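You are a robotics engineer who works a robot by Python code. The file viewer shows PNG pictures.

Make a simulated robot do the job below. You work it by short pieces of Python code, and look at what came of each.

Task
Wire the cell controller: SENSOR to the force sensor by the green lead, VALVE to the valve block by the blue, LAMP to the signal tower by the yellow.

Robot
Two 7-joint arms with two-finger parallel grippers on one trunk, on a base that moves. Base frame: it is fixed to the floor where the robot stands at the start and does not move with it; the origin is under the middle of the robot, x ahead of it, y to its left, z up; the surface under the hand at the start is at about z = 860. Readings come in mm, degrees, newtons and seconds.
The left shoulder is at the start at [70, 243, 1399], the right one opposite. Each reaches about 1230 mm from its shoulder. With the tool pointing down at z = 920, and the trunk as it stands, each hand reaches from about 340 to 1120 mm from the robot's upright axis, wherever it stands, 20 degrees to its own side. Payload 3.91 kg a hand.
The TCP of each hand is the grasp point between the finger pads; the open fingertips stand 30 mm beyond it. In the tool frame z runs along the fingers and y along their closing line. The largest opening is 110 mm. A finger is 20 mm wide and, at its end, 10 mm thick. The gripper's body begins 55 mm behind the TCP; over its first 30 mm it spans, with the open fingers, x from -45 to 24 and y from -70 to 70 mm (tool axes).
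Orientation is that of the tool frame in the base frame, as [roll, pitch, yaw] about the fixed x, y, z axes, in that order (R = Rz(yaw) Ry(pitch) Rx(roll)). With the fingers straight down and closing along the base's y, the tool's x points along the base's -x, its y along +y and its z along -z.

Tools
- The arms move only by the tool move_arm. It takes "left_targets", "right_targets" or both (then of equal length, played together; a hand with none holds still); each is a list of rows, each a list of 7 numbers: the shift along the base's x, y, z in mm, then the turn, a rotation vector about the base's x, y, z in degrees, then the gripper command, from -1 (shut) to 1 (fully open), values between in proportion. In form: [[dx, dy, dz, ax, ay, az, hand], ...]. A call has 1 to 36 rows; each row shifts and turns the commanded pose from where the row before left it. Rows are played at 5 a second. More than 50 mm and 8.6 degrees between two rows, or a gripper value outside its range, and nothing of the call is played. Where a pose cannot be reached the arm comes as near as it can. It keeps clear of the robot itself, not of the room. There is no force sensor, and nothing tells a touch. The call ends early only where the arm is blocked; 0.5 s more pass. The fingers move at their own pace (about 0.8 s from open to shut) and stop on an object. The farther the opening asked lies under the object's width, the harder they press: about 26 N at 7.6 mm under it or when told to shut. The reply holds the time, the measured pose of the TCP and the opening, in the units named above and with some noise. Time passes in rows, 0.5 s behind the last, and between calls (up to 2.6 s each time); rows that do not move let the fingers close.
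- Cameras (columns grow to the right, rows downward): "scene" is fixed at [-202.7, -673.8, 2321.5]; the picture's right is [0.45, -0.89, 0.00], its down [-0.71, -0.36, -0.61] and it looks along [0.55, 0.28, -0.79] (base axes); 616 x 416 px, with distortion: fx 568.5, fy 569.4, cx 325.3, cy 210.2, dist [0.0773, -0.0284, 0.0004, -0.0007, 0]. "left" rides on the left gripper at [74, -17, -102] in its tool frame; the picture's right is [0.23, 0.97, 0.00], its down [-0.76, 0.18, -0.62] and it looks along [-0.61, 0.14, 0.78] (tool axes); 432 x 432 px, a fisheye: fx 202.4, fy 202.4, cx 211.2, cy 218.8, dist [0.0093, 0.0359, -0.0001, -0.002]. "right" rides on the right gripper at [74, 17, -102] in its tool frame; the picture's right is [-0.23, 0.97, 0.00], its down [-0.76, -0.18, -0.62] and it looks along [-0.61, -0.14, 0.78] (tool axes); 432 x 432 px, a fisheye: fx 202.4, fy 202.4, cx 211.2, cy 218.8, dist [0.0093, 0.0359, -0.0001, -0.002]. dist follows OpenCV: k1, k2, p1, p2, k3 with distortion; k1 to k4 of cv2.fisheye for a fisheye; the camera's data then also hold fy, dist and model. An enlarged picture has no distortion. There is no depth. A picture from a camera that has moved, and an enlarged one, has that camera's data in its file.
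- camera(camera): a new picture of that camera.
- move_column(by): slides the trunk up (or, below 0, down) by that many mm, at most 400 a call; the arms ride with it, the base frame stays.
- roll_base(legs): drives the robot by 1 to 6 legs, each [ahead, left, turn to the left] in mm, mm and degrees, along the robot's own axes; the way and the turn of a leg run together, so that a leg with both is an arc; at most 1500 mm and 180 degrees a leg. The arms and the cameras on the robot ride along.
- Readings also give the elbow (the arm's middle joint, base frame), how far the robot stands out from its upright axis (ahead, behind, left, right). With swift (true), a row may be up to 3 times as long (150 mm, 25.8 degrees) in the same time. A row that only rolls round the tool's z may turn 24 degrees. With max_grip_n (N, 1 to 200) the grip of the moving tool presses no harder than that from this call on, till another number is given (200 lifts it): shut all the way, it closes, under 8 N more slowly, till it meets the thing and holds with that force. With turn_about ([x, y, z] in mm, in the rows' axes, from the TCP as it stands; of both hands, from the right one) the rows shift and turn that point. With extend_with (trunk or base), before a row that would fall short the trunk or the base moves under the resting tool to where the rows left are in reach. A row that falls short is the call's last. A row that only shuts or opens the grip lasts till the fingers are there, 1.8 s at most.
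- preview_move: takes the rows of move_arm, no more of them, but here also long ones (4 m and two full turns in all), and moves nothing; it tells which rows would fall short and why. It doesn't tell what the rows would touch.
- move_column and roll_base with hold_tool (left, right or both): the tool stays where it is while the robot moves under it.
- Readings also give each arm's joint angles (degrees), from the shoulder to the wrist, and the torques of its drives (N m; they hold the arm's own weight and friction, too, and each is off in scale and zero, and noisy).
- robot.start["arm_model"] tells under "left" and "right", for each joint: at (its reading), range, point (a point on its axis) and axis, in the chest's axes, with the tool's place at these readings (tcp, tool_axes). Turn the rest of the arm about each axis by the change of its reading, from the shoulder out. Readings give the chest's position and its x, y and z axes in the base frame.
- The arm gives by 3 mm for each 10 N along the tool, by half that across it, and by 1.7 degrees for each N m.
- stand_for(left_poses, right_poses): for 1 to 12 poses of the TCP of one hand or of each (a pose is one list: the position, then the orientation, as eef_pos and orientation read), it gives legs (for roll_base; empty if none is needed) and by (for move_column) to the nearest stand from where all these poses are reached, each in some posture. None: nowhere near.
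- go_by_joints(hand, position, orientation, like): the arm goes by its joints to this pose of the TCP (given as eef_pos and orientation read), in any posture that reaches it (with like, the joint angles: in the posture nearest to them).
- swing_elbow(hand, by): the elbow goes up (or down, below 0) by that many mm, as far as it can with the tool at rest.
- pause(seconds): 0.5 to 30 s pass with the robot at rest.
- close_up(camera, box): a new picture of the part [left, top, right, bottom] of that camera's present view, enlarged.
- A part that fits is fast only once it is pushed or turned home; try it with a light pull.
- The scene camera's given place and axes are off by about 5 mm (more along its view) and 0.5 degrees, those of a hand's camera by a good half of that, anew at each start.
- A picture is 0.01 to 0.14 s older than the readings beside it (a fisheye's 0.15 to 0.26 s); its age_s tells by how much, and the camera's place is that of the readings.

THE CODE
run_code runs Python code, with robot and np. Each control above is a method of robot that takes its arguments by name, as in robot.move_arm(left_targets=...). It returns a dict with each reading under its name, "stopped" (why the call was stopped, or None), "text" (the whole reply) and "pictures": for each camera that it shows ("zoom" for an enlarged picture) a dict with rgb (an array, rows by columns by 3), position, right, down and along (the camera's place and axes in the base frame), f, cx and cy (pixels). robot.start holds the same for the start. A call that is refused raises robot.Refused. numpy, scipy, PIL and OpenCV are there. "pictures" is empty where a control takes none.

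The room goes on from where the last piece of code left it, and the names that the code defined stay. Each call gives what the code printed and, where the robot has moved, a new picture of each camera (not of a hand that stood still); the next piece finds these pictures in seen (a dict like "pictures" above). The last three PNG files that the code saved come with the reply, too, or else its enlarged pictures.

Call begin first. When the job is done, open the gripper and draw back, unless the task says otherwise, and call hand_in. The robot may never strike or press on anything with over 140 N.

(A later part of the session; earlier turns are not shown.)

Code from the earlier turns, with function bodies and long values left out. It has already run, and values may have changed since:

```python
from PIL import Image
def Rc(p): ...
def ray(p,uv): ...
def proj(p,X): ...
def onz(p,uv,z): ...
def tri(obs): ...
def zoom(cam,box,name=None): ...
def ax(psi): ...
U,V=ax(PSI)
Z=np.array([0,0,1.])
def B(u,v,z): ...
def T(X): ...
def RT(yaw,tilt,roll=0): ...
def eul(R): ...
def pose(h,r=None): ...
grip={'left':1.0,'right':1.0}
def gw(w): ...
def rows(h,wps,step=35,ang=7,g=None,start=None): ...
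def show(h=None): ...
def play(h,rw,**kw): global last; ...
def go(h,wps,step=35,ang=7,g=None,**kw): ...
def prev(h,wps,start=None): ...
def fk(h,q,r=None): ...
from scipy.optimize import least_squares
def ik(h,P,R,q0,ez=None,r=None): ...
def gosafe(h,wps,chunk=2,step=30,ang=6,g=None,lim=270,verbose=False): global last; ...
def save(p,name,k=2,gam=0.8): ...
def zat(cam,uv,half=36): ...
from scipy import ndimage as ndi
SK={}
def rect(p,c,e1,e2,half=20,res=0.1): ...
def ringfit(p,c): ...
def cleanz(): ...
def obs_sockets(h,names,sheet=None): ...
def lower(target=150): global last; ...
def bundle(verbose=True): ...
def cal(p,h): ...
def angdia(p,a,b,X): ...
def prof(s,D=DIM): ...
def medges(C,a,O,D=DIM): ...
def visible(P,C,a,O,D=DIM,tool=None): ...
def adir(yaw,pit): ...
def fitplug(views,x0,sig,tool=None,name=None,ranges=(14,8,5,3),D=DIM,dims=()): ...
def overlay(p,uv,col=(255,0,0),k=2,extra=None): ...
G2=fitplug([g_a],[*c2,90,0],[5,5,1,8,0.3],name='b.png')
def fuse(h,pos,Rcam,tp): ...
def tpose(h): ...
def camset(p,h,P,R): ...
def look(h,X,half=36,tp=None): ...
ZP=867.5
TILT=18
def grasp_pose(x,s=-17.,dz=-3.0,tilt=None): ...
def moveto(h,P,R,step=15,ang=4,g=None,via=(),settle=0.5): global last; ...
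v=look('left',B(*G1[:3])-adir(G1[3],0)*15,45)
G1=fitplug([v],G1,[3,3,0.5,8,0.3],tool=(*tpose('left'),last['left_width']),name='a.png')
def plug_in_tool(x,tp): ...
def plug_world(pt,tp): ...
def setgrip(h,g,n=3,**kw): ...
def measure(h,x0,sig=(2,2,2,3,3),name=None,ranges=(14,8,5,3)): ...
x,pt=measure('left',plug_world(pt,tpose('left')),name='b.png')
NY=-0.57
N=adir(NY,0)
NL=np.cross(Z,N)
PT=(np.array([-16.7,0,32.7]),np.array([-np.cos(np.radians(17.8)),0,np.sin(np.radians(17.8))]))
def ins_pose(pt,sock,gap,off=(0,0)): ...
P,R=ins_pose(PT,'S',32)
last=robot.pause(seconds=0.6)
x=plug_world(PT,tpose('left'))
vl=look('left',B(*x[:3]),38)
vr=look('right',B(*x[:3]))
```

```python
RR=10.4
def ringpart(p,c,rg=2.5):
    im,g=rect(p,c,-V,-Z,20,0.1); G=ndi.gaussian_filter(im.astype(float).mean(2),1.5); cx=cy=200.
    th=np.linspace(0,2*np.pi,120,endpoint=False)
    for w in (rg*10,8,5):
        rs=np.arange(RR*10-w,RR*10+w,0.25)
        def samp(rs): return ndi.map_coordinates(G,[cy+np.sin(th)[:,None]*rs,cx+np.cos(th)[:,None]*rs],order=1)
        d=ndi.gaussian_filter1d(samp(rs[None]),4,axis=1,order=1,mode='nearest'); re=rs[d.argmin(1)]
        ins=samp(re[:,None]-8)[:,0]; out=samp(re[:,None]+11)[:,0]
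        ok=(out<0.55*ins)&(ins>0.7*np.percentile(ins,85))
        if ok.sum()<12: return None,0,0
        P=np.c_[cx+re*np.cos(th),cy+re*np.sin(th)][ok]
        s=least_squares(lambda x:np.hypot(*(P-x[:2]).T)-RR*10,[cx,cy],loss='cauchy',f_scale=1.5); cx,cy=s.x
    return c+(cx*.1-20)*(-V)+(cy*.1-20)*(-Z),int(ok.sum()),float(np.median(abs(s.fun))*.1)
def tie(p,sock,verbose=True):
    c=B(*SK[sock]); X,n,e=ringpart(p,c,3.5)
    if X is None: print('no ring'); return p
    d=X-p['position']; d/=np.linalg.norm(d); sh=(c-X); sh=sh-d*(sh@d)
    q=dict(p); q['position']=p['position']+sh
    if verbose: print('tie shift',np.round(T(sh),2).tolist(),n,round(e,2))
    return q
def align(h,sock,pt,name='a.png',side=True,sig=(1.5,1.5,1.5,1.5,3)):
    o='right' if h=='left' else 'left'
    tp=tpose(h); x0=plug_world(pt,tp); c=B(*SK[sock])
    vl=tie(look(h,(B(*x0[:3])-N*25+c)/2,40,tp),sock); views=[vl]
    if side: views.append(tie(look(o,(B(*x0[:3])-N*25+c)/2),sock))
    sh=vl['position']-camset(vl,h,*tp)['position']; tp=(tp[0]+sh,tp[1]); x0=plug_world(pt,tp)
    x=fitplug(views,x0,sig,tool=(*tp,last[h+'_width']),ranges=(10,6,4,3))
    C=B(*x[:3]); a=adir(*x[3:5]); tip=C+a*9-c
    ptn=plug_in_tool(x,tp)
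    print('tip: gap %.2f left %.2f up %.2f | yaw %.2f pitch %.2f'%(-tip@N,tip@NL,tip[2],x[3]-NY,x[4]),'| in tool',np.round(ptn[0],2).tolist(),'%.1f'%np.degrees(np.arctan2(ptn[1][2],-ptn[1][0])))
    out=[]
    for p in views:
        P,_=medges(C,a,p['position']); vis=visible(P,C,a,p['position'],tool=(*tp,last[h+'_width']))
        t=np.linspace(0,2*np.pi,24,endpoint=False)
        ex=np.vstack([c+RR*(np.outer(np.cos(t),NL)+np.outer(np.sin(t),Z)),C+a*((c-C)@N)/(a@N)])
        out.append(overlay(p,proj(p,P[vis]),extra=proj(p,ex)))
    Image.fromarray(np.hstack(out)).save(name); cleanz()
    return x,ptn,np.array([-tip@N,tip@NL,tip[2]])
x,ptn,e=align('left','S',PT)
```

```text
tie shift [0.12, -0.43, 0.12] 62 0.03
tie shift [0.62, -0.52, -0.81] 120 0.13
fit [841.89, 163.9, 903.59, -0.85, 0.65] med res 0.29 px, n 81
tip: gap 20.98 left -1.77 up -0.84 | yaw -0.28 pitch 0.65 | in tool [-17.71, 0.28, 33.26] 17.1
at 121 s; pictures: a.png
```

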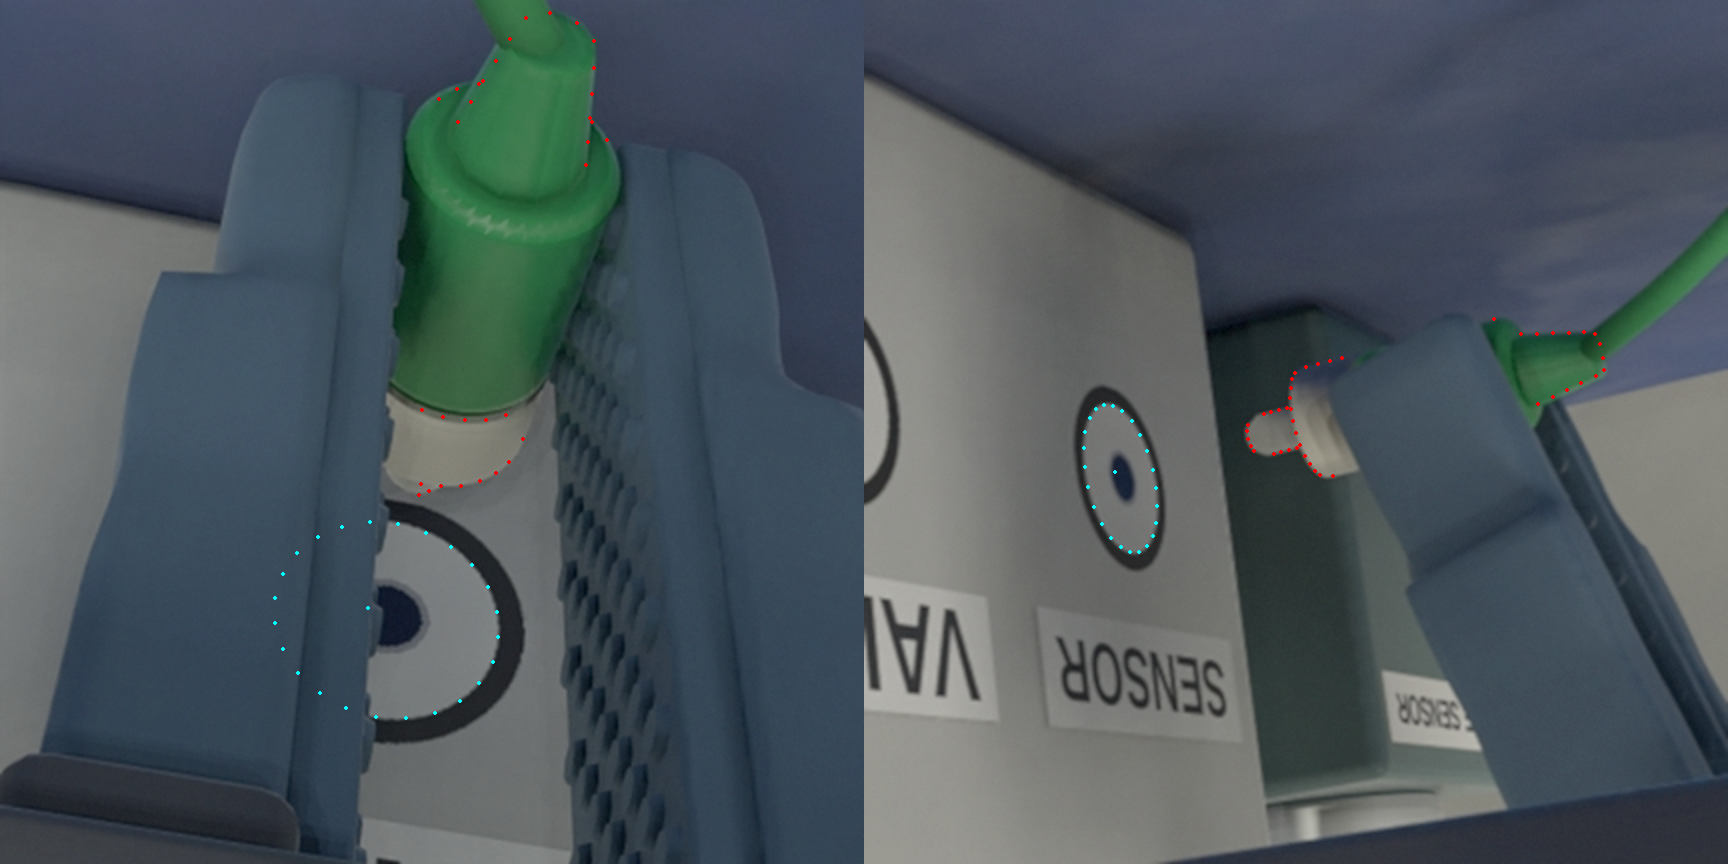

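```python
def rel(h,fwd=0,left=0,up=0,step=4,rv=(0,0,0),settle=0.6,about=None):
    global last
    d=N*fwd+NL*left+Z*up; n=int(max(1,np.ceil(np.linalg.norm(d)/step),np.ceil(np.linalg.norm(rv)/2)))
    kw={} if about is None else dict(turn_about=list(map(float,about)))
    play(h,[[*map(float,d/n),*map(float,np.array(rv)/n),float(grip[h])]]*n,**kw)
    st=last['stopped']
    if settle: last=robot.pause(seconds=settle)
    return st
rel('left',e[0]-9,-e[1],-e[2])
x,ptn,e=align('left','S',PT)
rel('left',e[0]-3.5,-e[1],-e[2])
x,ptn,e=align('left','S',PT,'b.png')
print(last['left_joint torques'])
```

```text
tie shift [-0.14, 0.49, -0.14] 42 0.02
tie shift [0.54, -0.47, -0.76] 120 0.12
fit [853.87, 166.09, 905.07, -0.77, 0.47] med res 0.32 px, n 78
tip: gap 9.02 left 0.55 up 0.61 | yaw -0.20 pitch 0.47 | in tool [-17.67, 0.28, 33.18] 17.2
tie shift [-0.34, -0.03, -0.49] 52 0.02
tie shift [0.46, -0.43, -0.79] 110 0.13
fit [859.35, 166.1, 903.58, -0.25, 0.27] med res 0.38 px, n 76
tip: gap 3.54 left 0.69 up -0.92 | yaw 0.32 pitch 0.27 | in tool [-17.05, 0.35, 32.67] 17.5
[30.68, 10.14, 6.97, 17.64, 0.18, 0.33, -0.41]
at 124 s; pictures: scene, left, a.png, b.png
```

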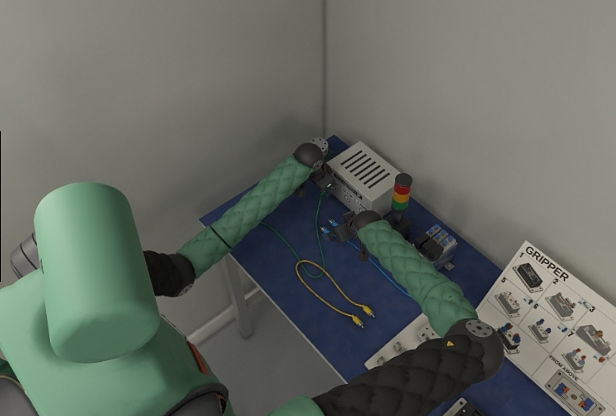

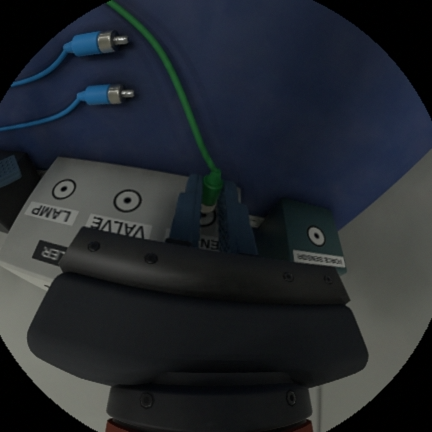

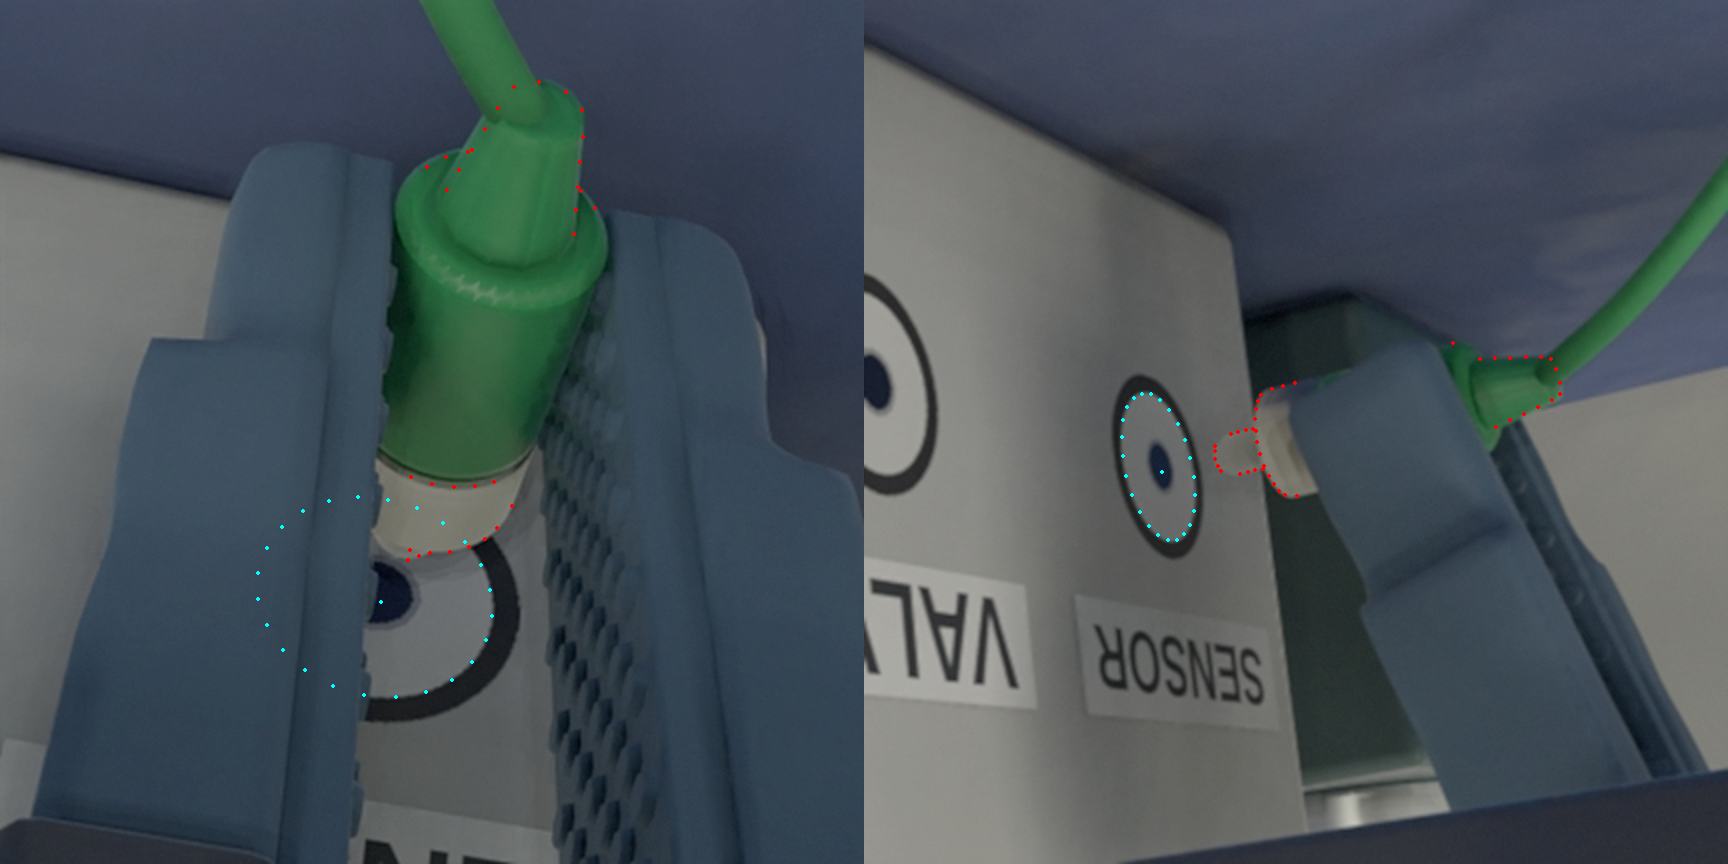

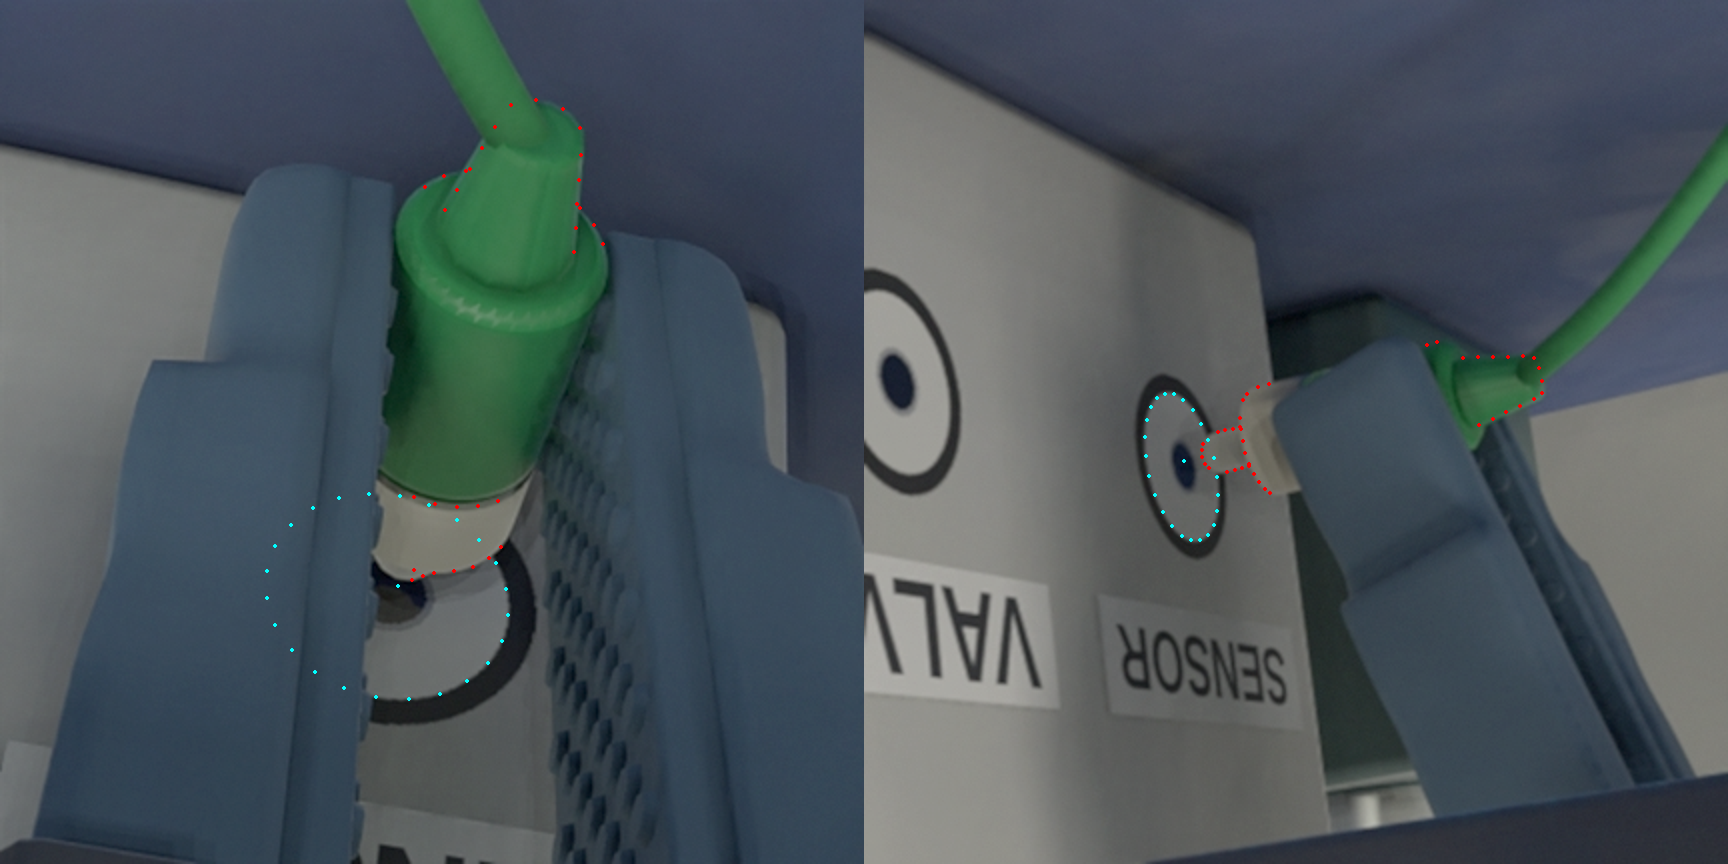

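```python
rel('left',2,-0.6,0.5)
x,ptn,e=align('left','S',PT,'a.png')
rel('left',5,-e[1]*0.5,-e[2]*0.5,step=1.5)
x,ptn,e=align('left','S',PT,'b.png')
print(last['left_joint torques']); show('left')
```

```text
tie shift [0.17, 0.4, 0.3] 45 0.03
tie shift [0.59, -0.53, -0.9] 108 0.12
fit [862.01, 165.31, 903.63, -1.09, 0.99] med res 0.42 px, n 79
tip: gap 0.88 left -0.20 up -0.75 | yaw -0.52 pitch 0.99 | in tool [-18.39, 0.38, 33.96] 16.7
tie shift [-0.36, 0.02, -0.49] 41 0.02
tie shift [0.57, -0.5, -0.82] 95 0.13
fit [864.72, 165.41, 904.36, -0.72, 0.86] med res 0.62 px, n 75
tip: gap -1.84 left -0.01 up -0.04 | yaw -0.15 pitch 0.86 | in tool [-17.6, 0.46, 33.27] 16.8
[34.83, 12.31, 7.07, 16.44, 0.04, 1.52, -0.37]
left uvz [837.8 166.1 929.9] yaw -0.8 tilt 17.7 roll -0.3 w 13.9 q [ 20.1  17.   -1.5  88.7  17.3 -90.1   0.7] elb [283.2 167.3 994.8]
at 127 s; pictures: scene, left, a.png, b.png
```

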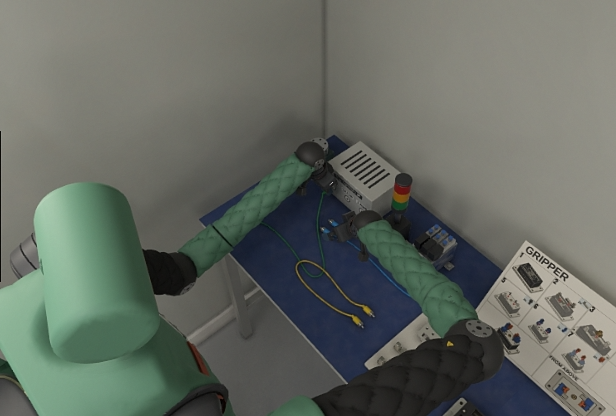

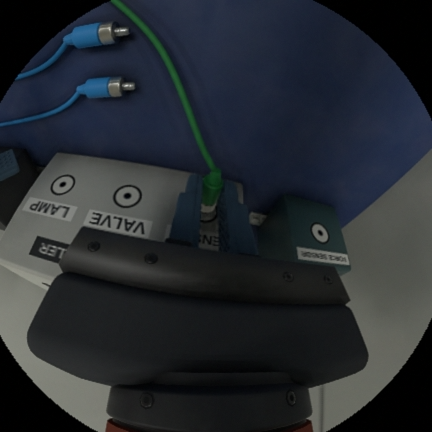

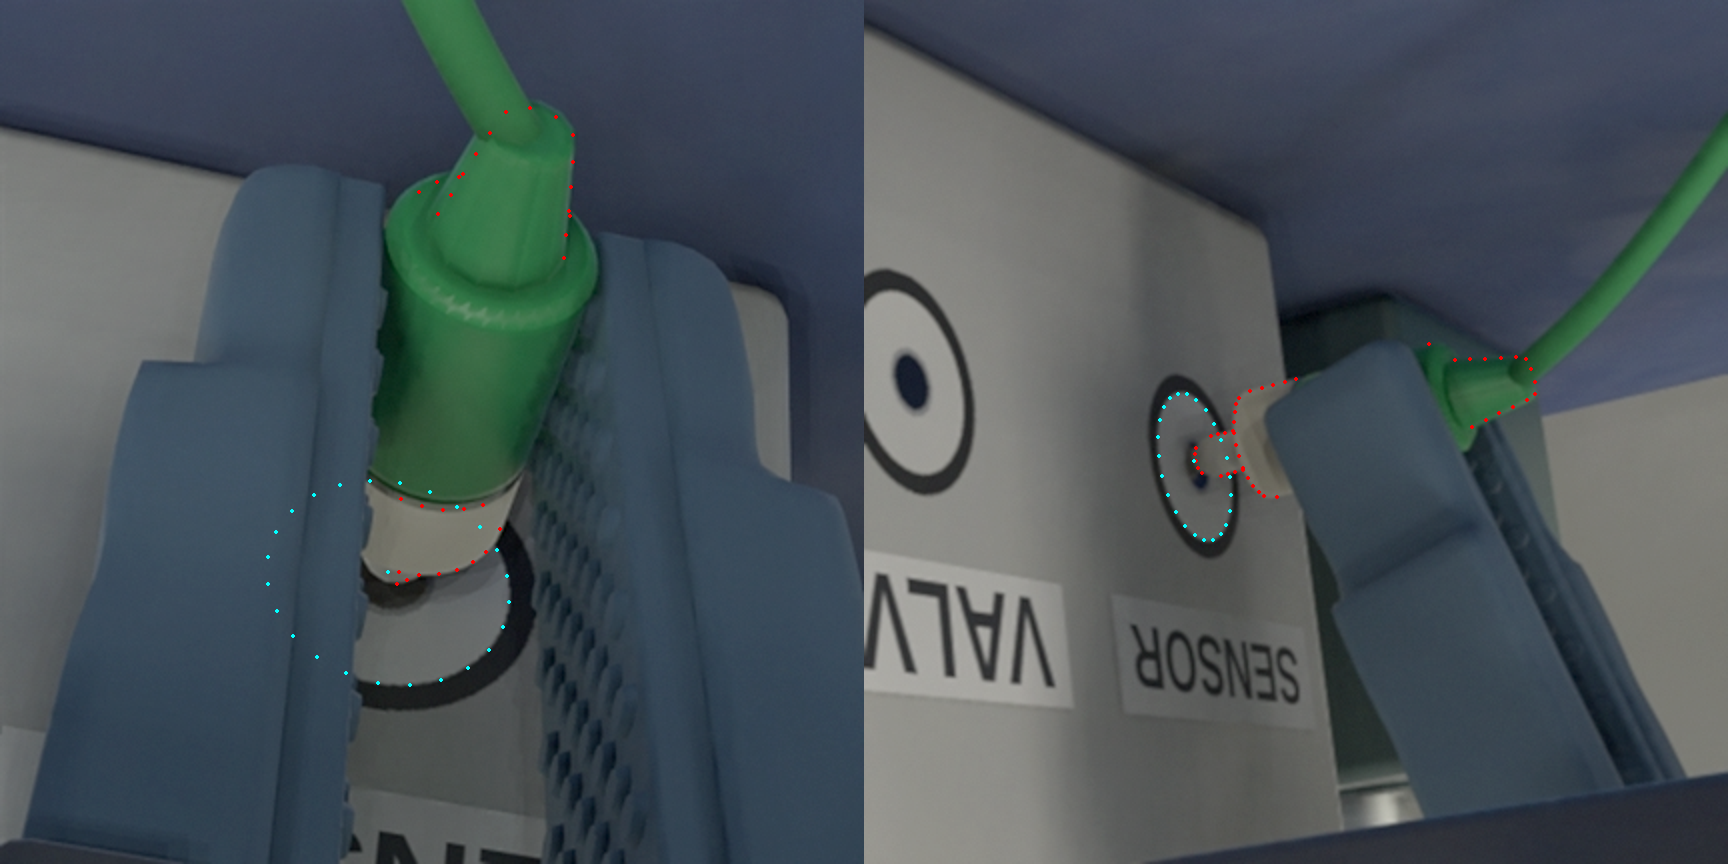

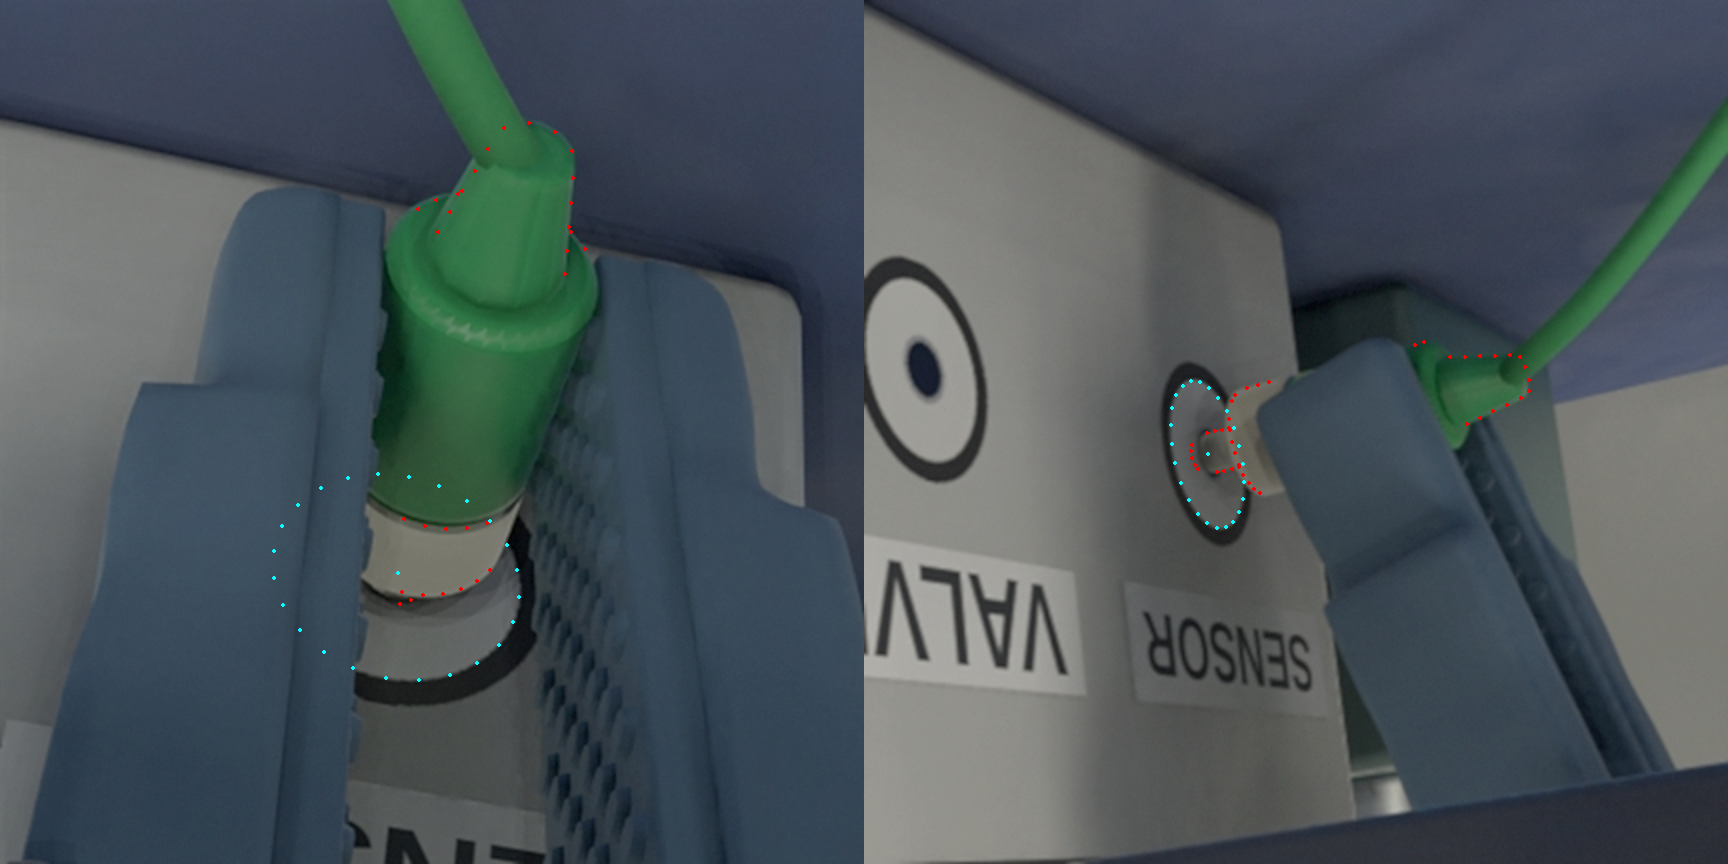

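```python
for i in range(3):
    st=rel('left',3,0,0,step=1.5)
    x,ptn,e=align('left','S',PT,'p%d.png'%i if i==2 else 'tmp.jpg')
    print(st,last['left_joint torques'])
    if st or abs(last['left_joint torques'][5])>6: break
```

```text
tie shift [0.17, -0.63, 0.13] 37 0.03
tie shift [0.7, -0.54, -0.7] 93 0.14
fit [866.87, 164.92, 904.44, -1.56, 0.94] med res 0.45 px, n 77
tip: gap -3.99 left -0.62 up 0.05 | yaw -0.99 pitch 0.94 | in tool [-18.03, 0.03, 33.41] 16.5
None [36.43, 11.17, 5.33, 17.52, -0.03, 2.65, -0.4]
tie shift [0.17, -0.48, 0.15] 29 0.03
tie shift [0.68, -0.49, -0.55] 92 0.13
fit [870.68, 165.14, 904.65, -0.95, 1.14] med res 0.59 px, n 67
tip: gap -7.80 left -0.26 up 0.29 | yaw -0.38 pitch 1.14 | in tool [-17.43, 0.1, 32.74] 16.4
None [37.56, 9.91, 5.98, 16.94, 0.44, 2.46, -0.09]
tie shift [0.4, 0.15, 0.52] 26 0.02
tie shift [0.61, -0.43, -0.44] 80 0.12
fit [871.34, 165.24, 904.61, -0.69, 0.52] med res 0.51 px, n 65
tip: gap -8.46 left -0.12 up 0.15 | yaw -0.12 pitch 0.52 | in tool [-17.46, 0.28, 33.02] 16.6
None [41.14, 8.81, 6.81, 18.2, 0.33, 3.64, -0.15]
at 131 s; pictures: scene, left, p2.png
```

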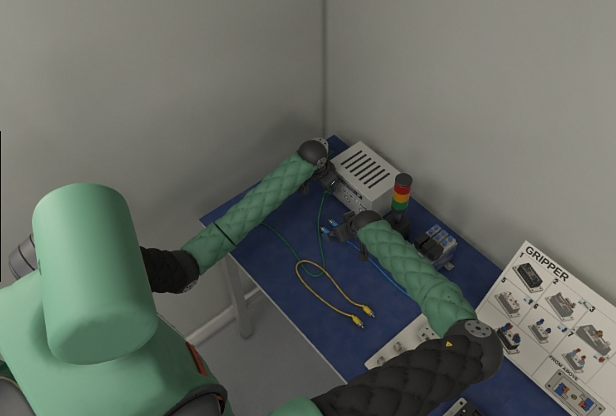

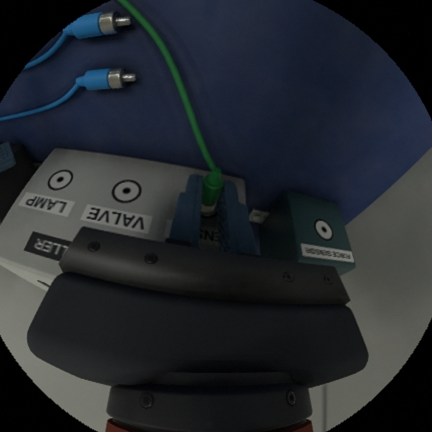

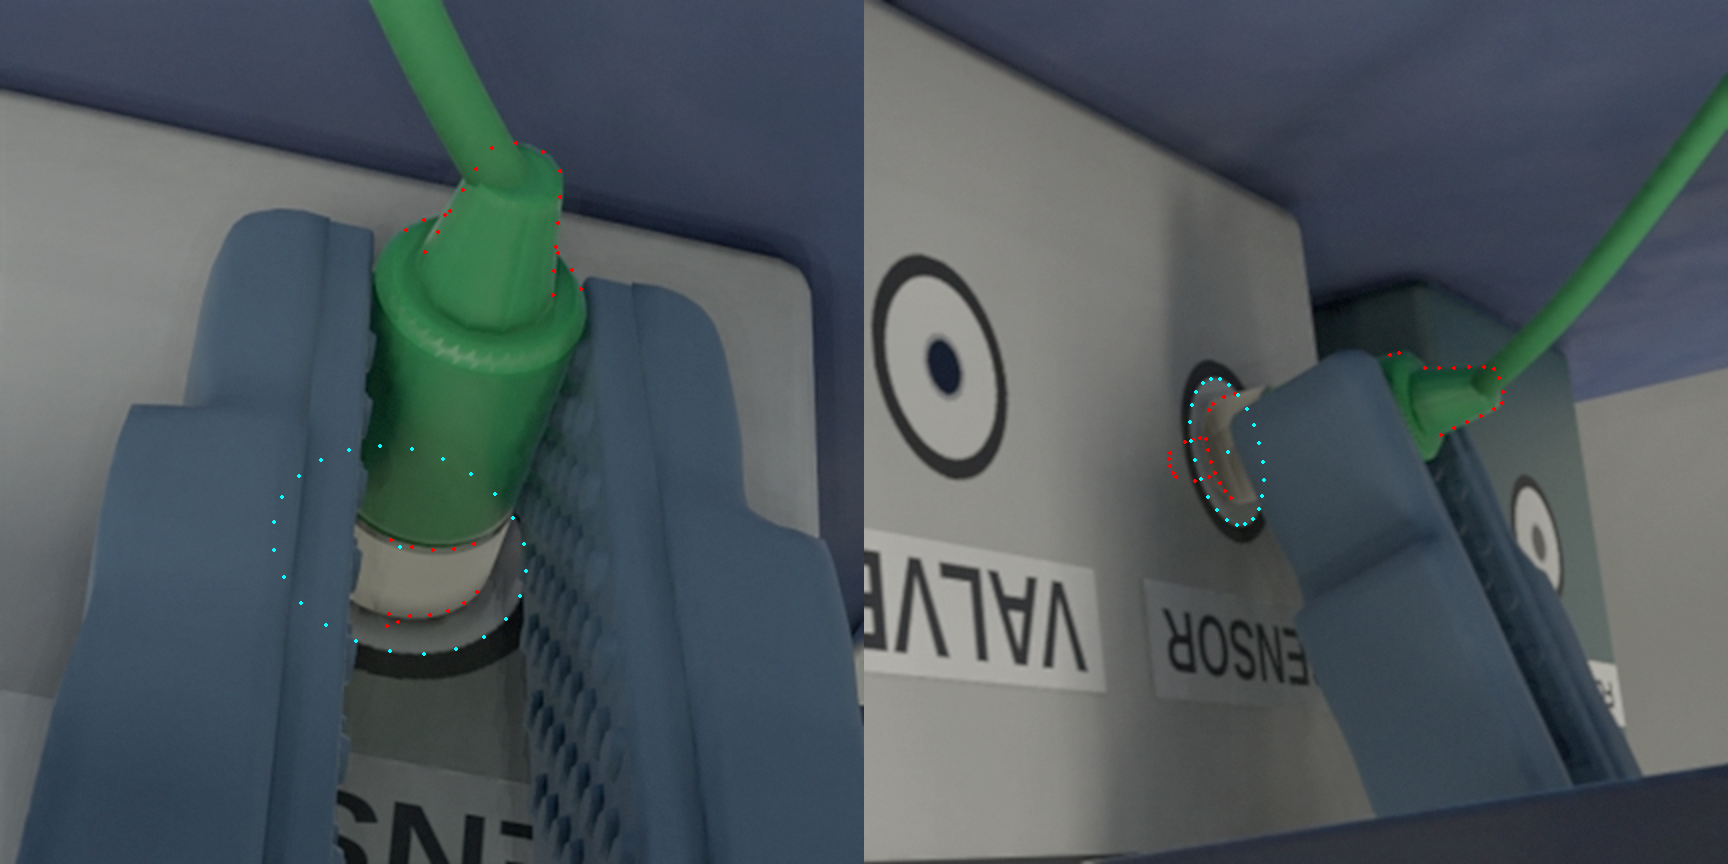

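```python
st=rel('left',2.5,0,0,step=1.5)
x,ptn,e=align('left','S',PT,'tmp.jpg'); print(st,last['left_joint torques'])
st=rel('left',-7,0,0,step=1.5)
x,ptn,e=align('left','S',PT,'tmp.jpg'); print(st,last['left_joint torques'])
st=rel('left',-2,0,0,step=1.5)
x,ptn,e=align('left','S',PT,'a.png'); print(st,last['left_joint torques'])
```

```text
tie shift [0.22, -0.04, 0.27] 26 0.02
tie shift [0.84, -0.54, -0.38] 79 0.14
fit [871.34, 165.07, 904.7, -1.0, 0.32] med res 0.65 px, n 66
tip: gap -8.46 left -0.33 up 0.21 | yaw -0.43 pitch 0.32 | in tool [-17.6, 0.14, 33.2] 16.5
None [44.47, 9.88, 6.38, 16.08, -0.16, 5.81, -0.06]
tie shift [0.33, 0.66, 0.52] 28 0.1
tie shift [1.02, -0.54, -0.06] 82 0.15
fit [870.91, 166.66, 904.42, 0.0, 1.09] med res 0.50 px, n 69
tip: gap -8.01 left 1.41 up 0.05 | yaw 0.57 pitch 1.09 | in tool [-17.29, 0.59, 33.01] 16.7
None [32.92, 8.85, 3.79, 18.42, 0.48, 0.78, -0.37]
tie shift [0.22, -0.17, 0.26] 26 0.02
tie shift [0.9, -0.47, -0.03] 90 0.15
fit [871.04, 165.23, 904.75, -0.55, 1.77] med res 0.47 px, n 62
tip: gap -8.15 left -0.10 up 0.49 | yaw 0.02 pitch 1.77 | in tool [-17.37, 0.27, 32.8] 16.4
None [30.56, 9.34, 4.96, 18.63, 0.69, -0.66, -0.13]
at 135 s; pictures: scene, a.png
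```

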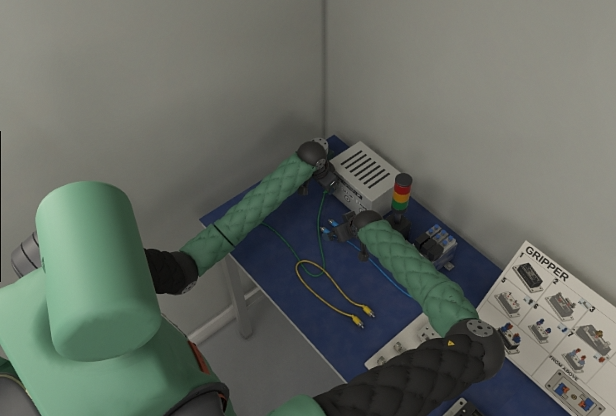

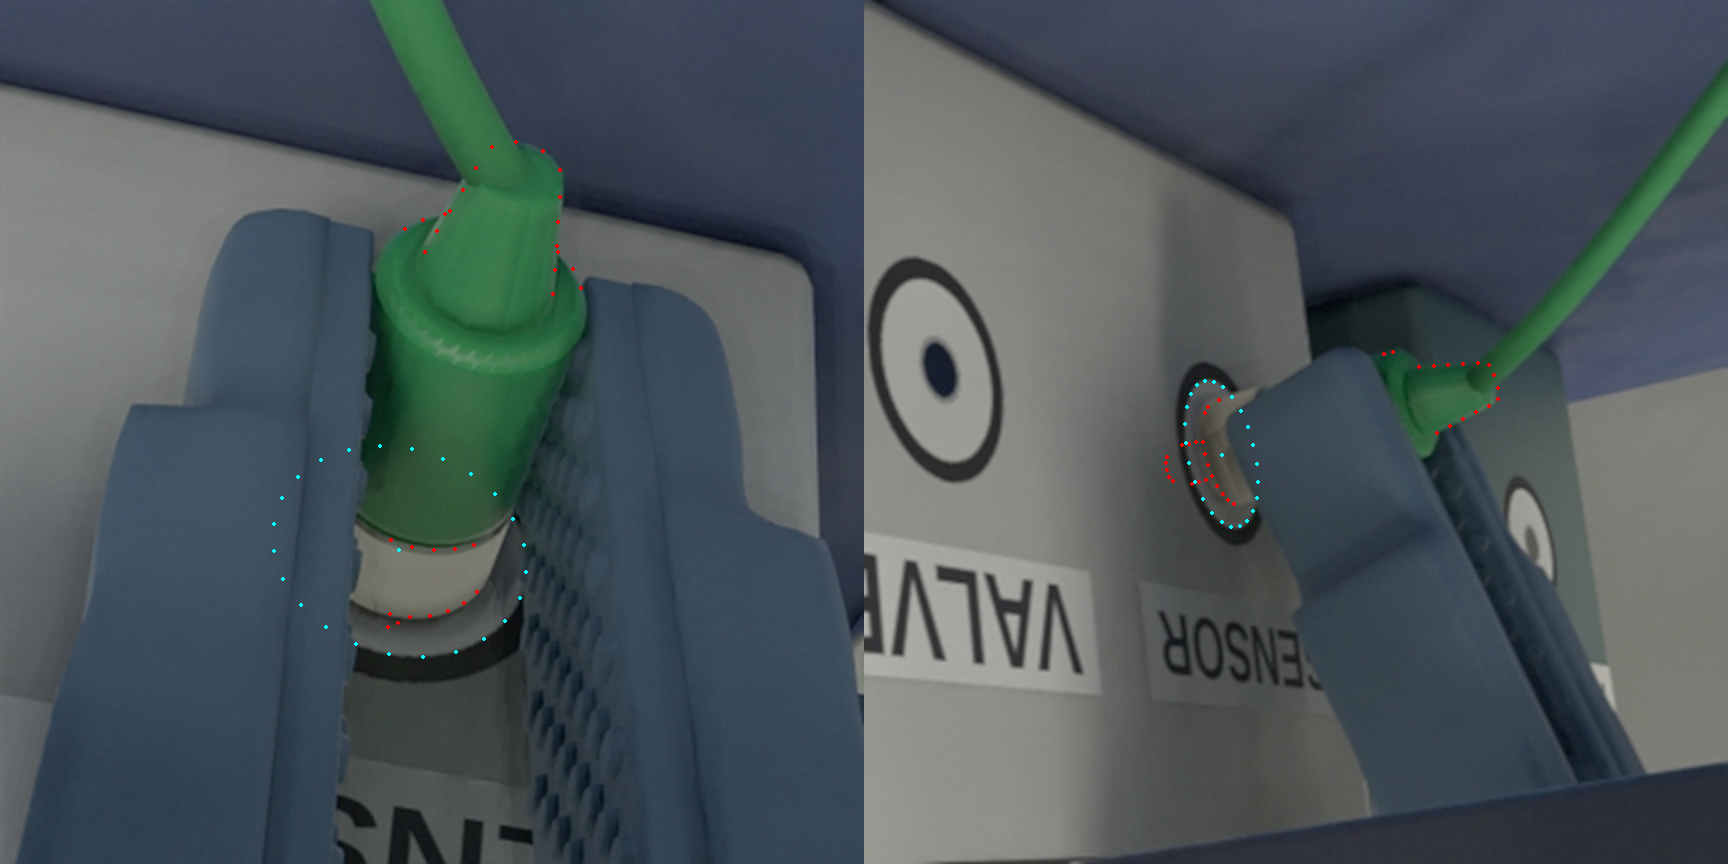

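```python
rel('left',7.5,0,0,step=1.5); print(last['left_joint torques'])
rel('left',-5,0,0,step=1.5); print(last['left_joint torques'])
setgrip('left',gw(32),3)
rel('left',-15,0,30,step=8)
def seat(h,sock,name='a.png',both=True):
    c=B(*SK[sock]); views=[]
    for k in (('left','right') if both else (h,)):
        views.append(tie(look(k,c-N*15),sock))
    x=fitplug(views,[*SK[sock],NY,0],(1,0.4,0.4,2,2),name=name,ranges=(6,4,3))
    print('collar gap %.2f'%((c-B(*x[:3]))@N)); cleanz()
seat('left','S')
```

```text
[41.13, 9.31, 5.22, 18.54, 0.27, 4.72, -0.37]
[34.12, 10.97, 6.5, 18.93, 0.42, 1.3, -0.44]
left width 32.0
tie shift [0.41, -0.38, 0.41] 79 0.05
tie shift [0.44, -0.48, -1.01] 76 0.14
fit [871.5, 165.13, 904.34, -0.93, 0.7] med res 0.69 px, n 170
collar gap 0.38
at 141 s; pictures: scene, left, a.png
```

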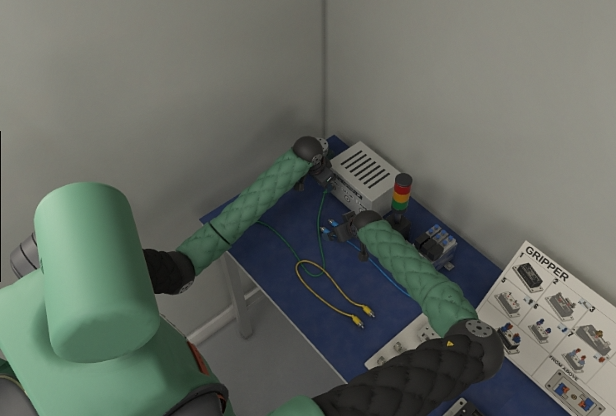

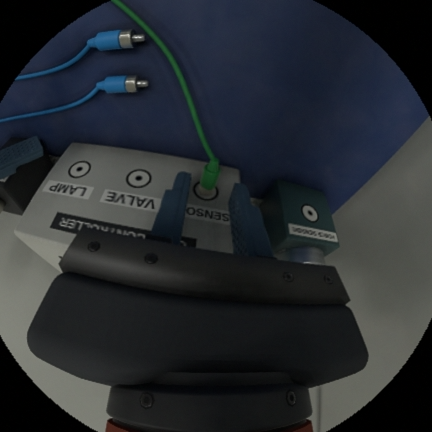

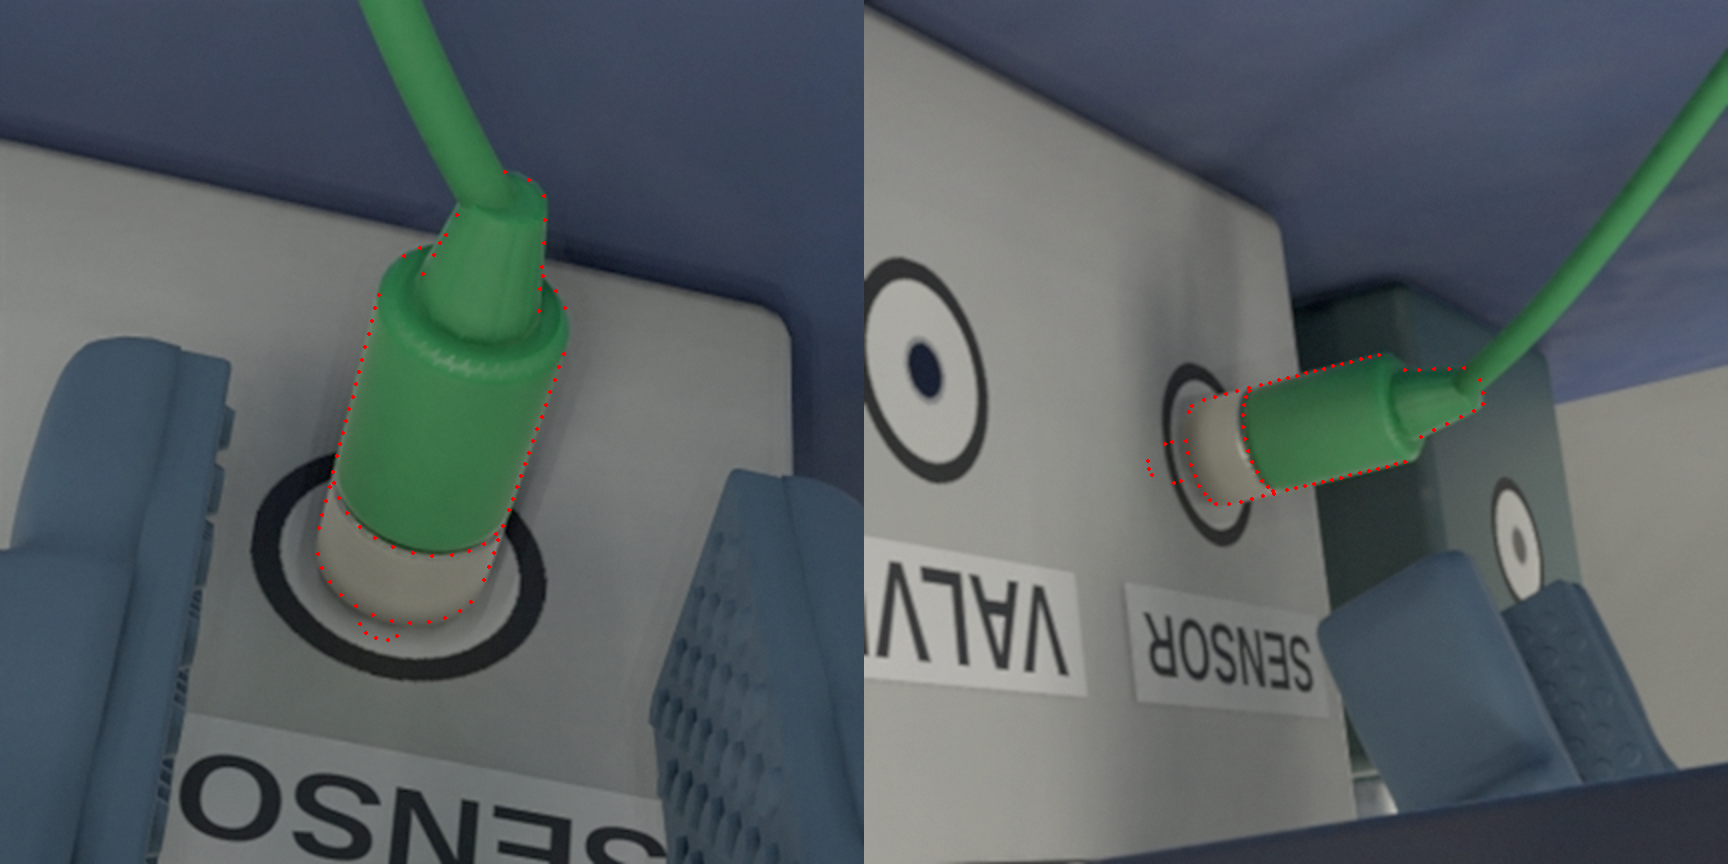

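```python
gosafe('left',[(B(780,190,975),RT(10,18)),(B(680,240,965),RT(60,18)),(B(611,254,935),RT(94.6,18))],step=25,ang=7)
last=robot.pause(seconds=0.6)
G2[2]=ZP
v=look('left',B(*G2[:3])-adir(G2[3],0)*15)
G2=fitplug([v],G2,[5,5,0.5,8,0.3],name='a.png'); cleanz()
```

```text
left uvz [611.7 254.1 934.1] yaw 94.7 tilt 18.1 roll -0.1 w 32.0 q [   7.     0.9   20.2  109.1  -20.  -109.4   67.1] elb [171.3  31.8 934.3]
fit [609.15, 280.65, 867.63, 94.65, 0.29] med res 0.26 px, n 92
at 151 s; pictures: scene, left, a.png
```

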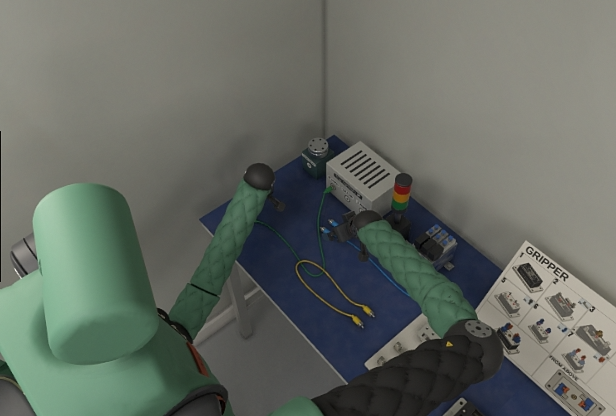

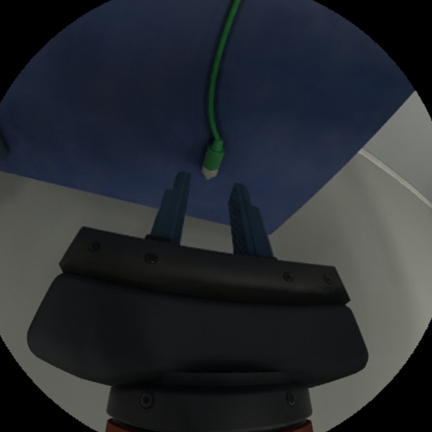

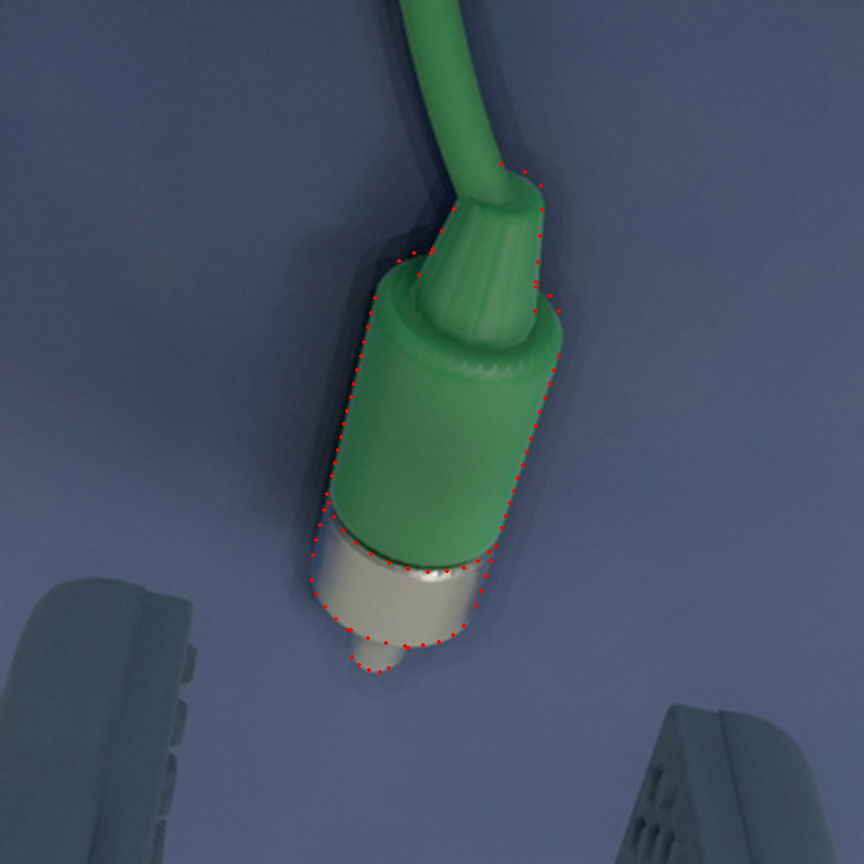

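```python
def pick(h,x,name='a.png',tilt=None,s=-17.):
    P,R=grasp_pose(x,s=s,tilt=tilt); moveto(h,P+Z*12,R)
    x,pt=measure(h,x,(3,3,0.5,8,0.3))
    P,R=grasp_pose(x,s=s,tilt=tilt); moveto(h,P,R,step=5)
    x,pt=measure(h,x,(2,2,1,3,0.3))
    til=np.arctan2(pt[1][2],-pt[1][0])
    setgrip(h,gw(20),2); setgrip(h,-1,4)
    P,R=tpose(h); moveto(h,P+Z*40,R,step=10)
    PT=(np.array([pt[0][0]-0.6,0.2,pt[0][2]]),np.array([-np.cos(til),0,np.sin(til)]))
    measure(h,plug_world(PT,tpose(h)),name=name); cleanz()
    return PT
PT=pick('left',G2)
if 12<last['left_width']<16:
    P,R=ins_pose(PT,'fs',32)
    gosafe('left',[(B(700,275,945),RT(50,18)),(P-N*20+Z*5,R)],step=20,ang=6)
    print(lower(170))
    moveto('left',P,R,step=10)
    gosafe('right',[(B(760,65,945),RT(78,38))],step=20)
    last=robot.pause(seconds=0.6)
    x,ptn,e=align('left','fs',PT,'b.png')
```

```text
left uvz [612.4 254.8 905.4] yaw 94.5 tilt 18.0 roll -0.0 w 32.0 q [   6.1    0.4   20.6  106.6  -19.8 -106.    67.9] elb [162.9  26.9 936.3]
fit [609.64, 281.38, 867.91, 94.66, 0.32] med res 0.26 px, n 90
in tool [-13.27, 1.2, 43.93] pitch in tool 17.71 side 0.10
left uvz [611.8 253.7 893.5] yaw 94.6 tilt 18.0 roll -0.0 w 32.0 q [   5.5    0.5   20.3  105.8  -19.3 -104.9   68.7] elb [154.8  26.8 935.7]
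fit [609.91, 280.7, 867.37, 94.65, 0.31] med res 0.27 px, n 90
in tool [-17.6, -0.38, 33.74] pitch in tool 17.67 side 0.07
left width 19.8
left width 13.3
left uvz [610.9 255.4 933.2] yaw 94.5 tilt 17.9 roll 0.1 w 0.2 q [   6.9    0.9   20.3  108.9  -19.9 -109.3   67. ] elb [172.3  33.7 938.1]
fit [608.52, 283.1, 908.46, 94.69, 0.06] med res 0.29 px, n 10
in tool [-19.06, 1.04, 33.54] pitch in tool 17.88 side 0.16
at 157 s; pictures: scene, left, a.png
```

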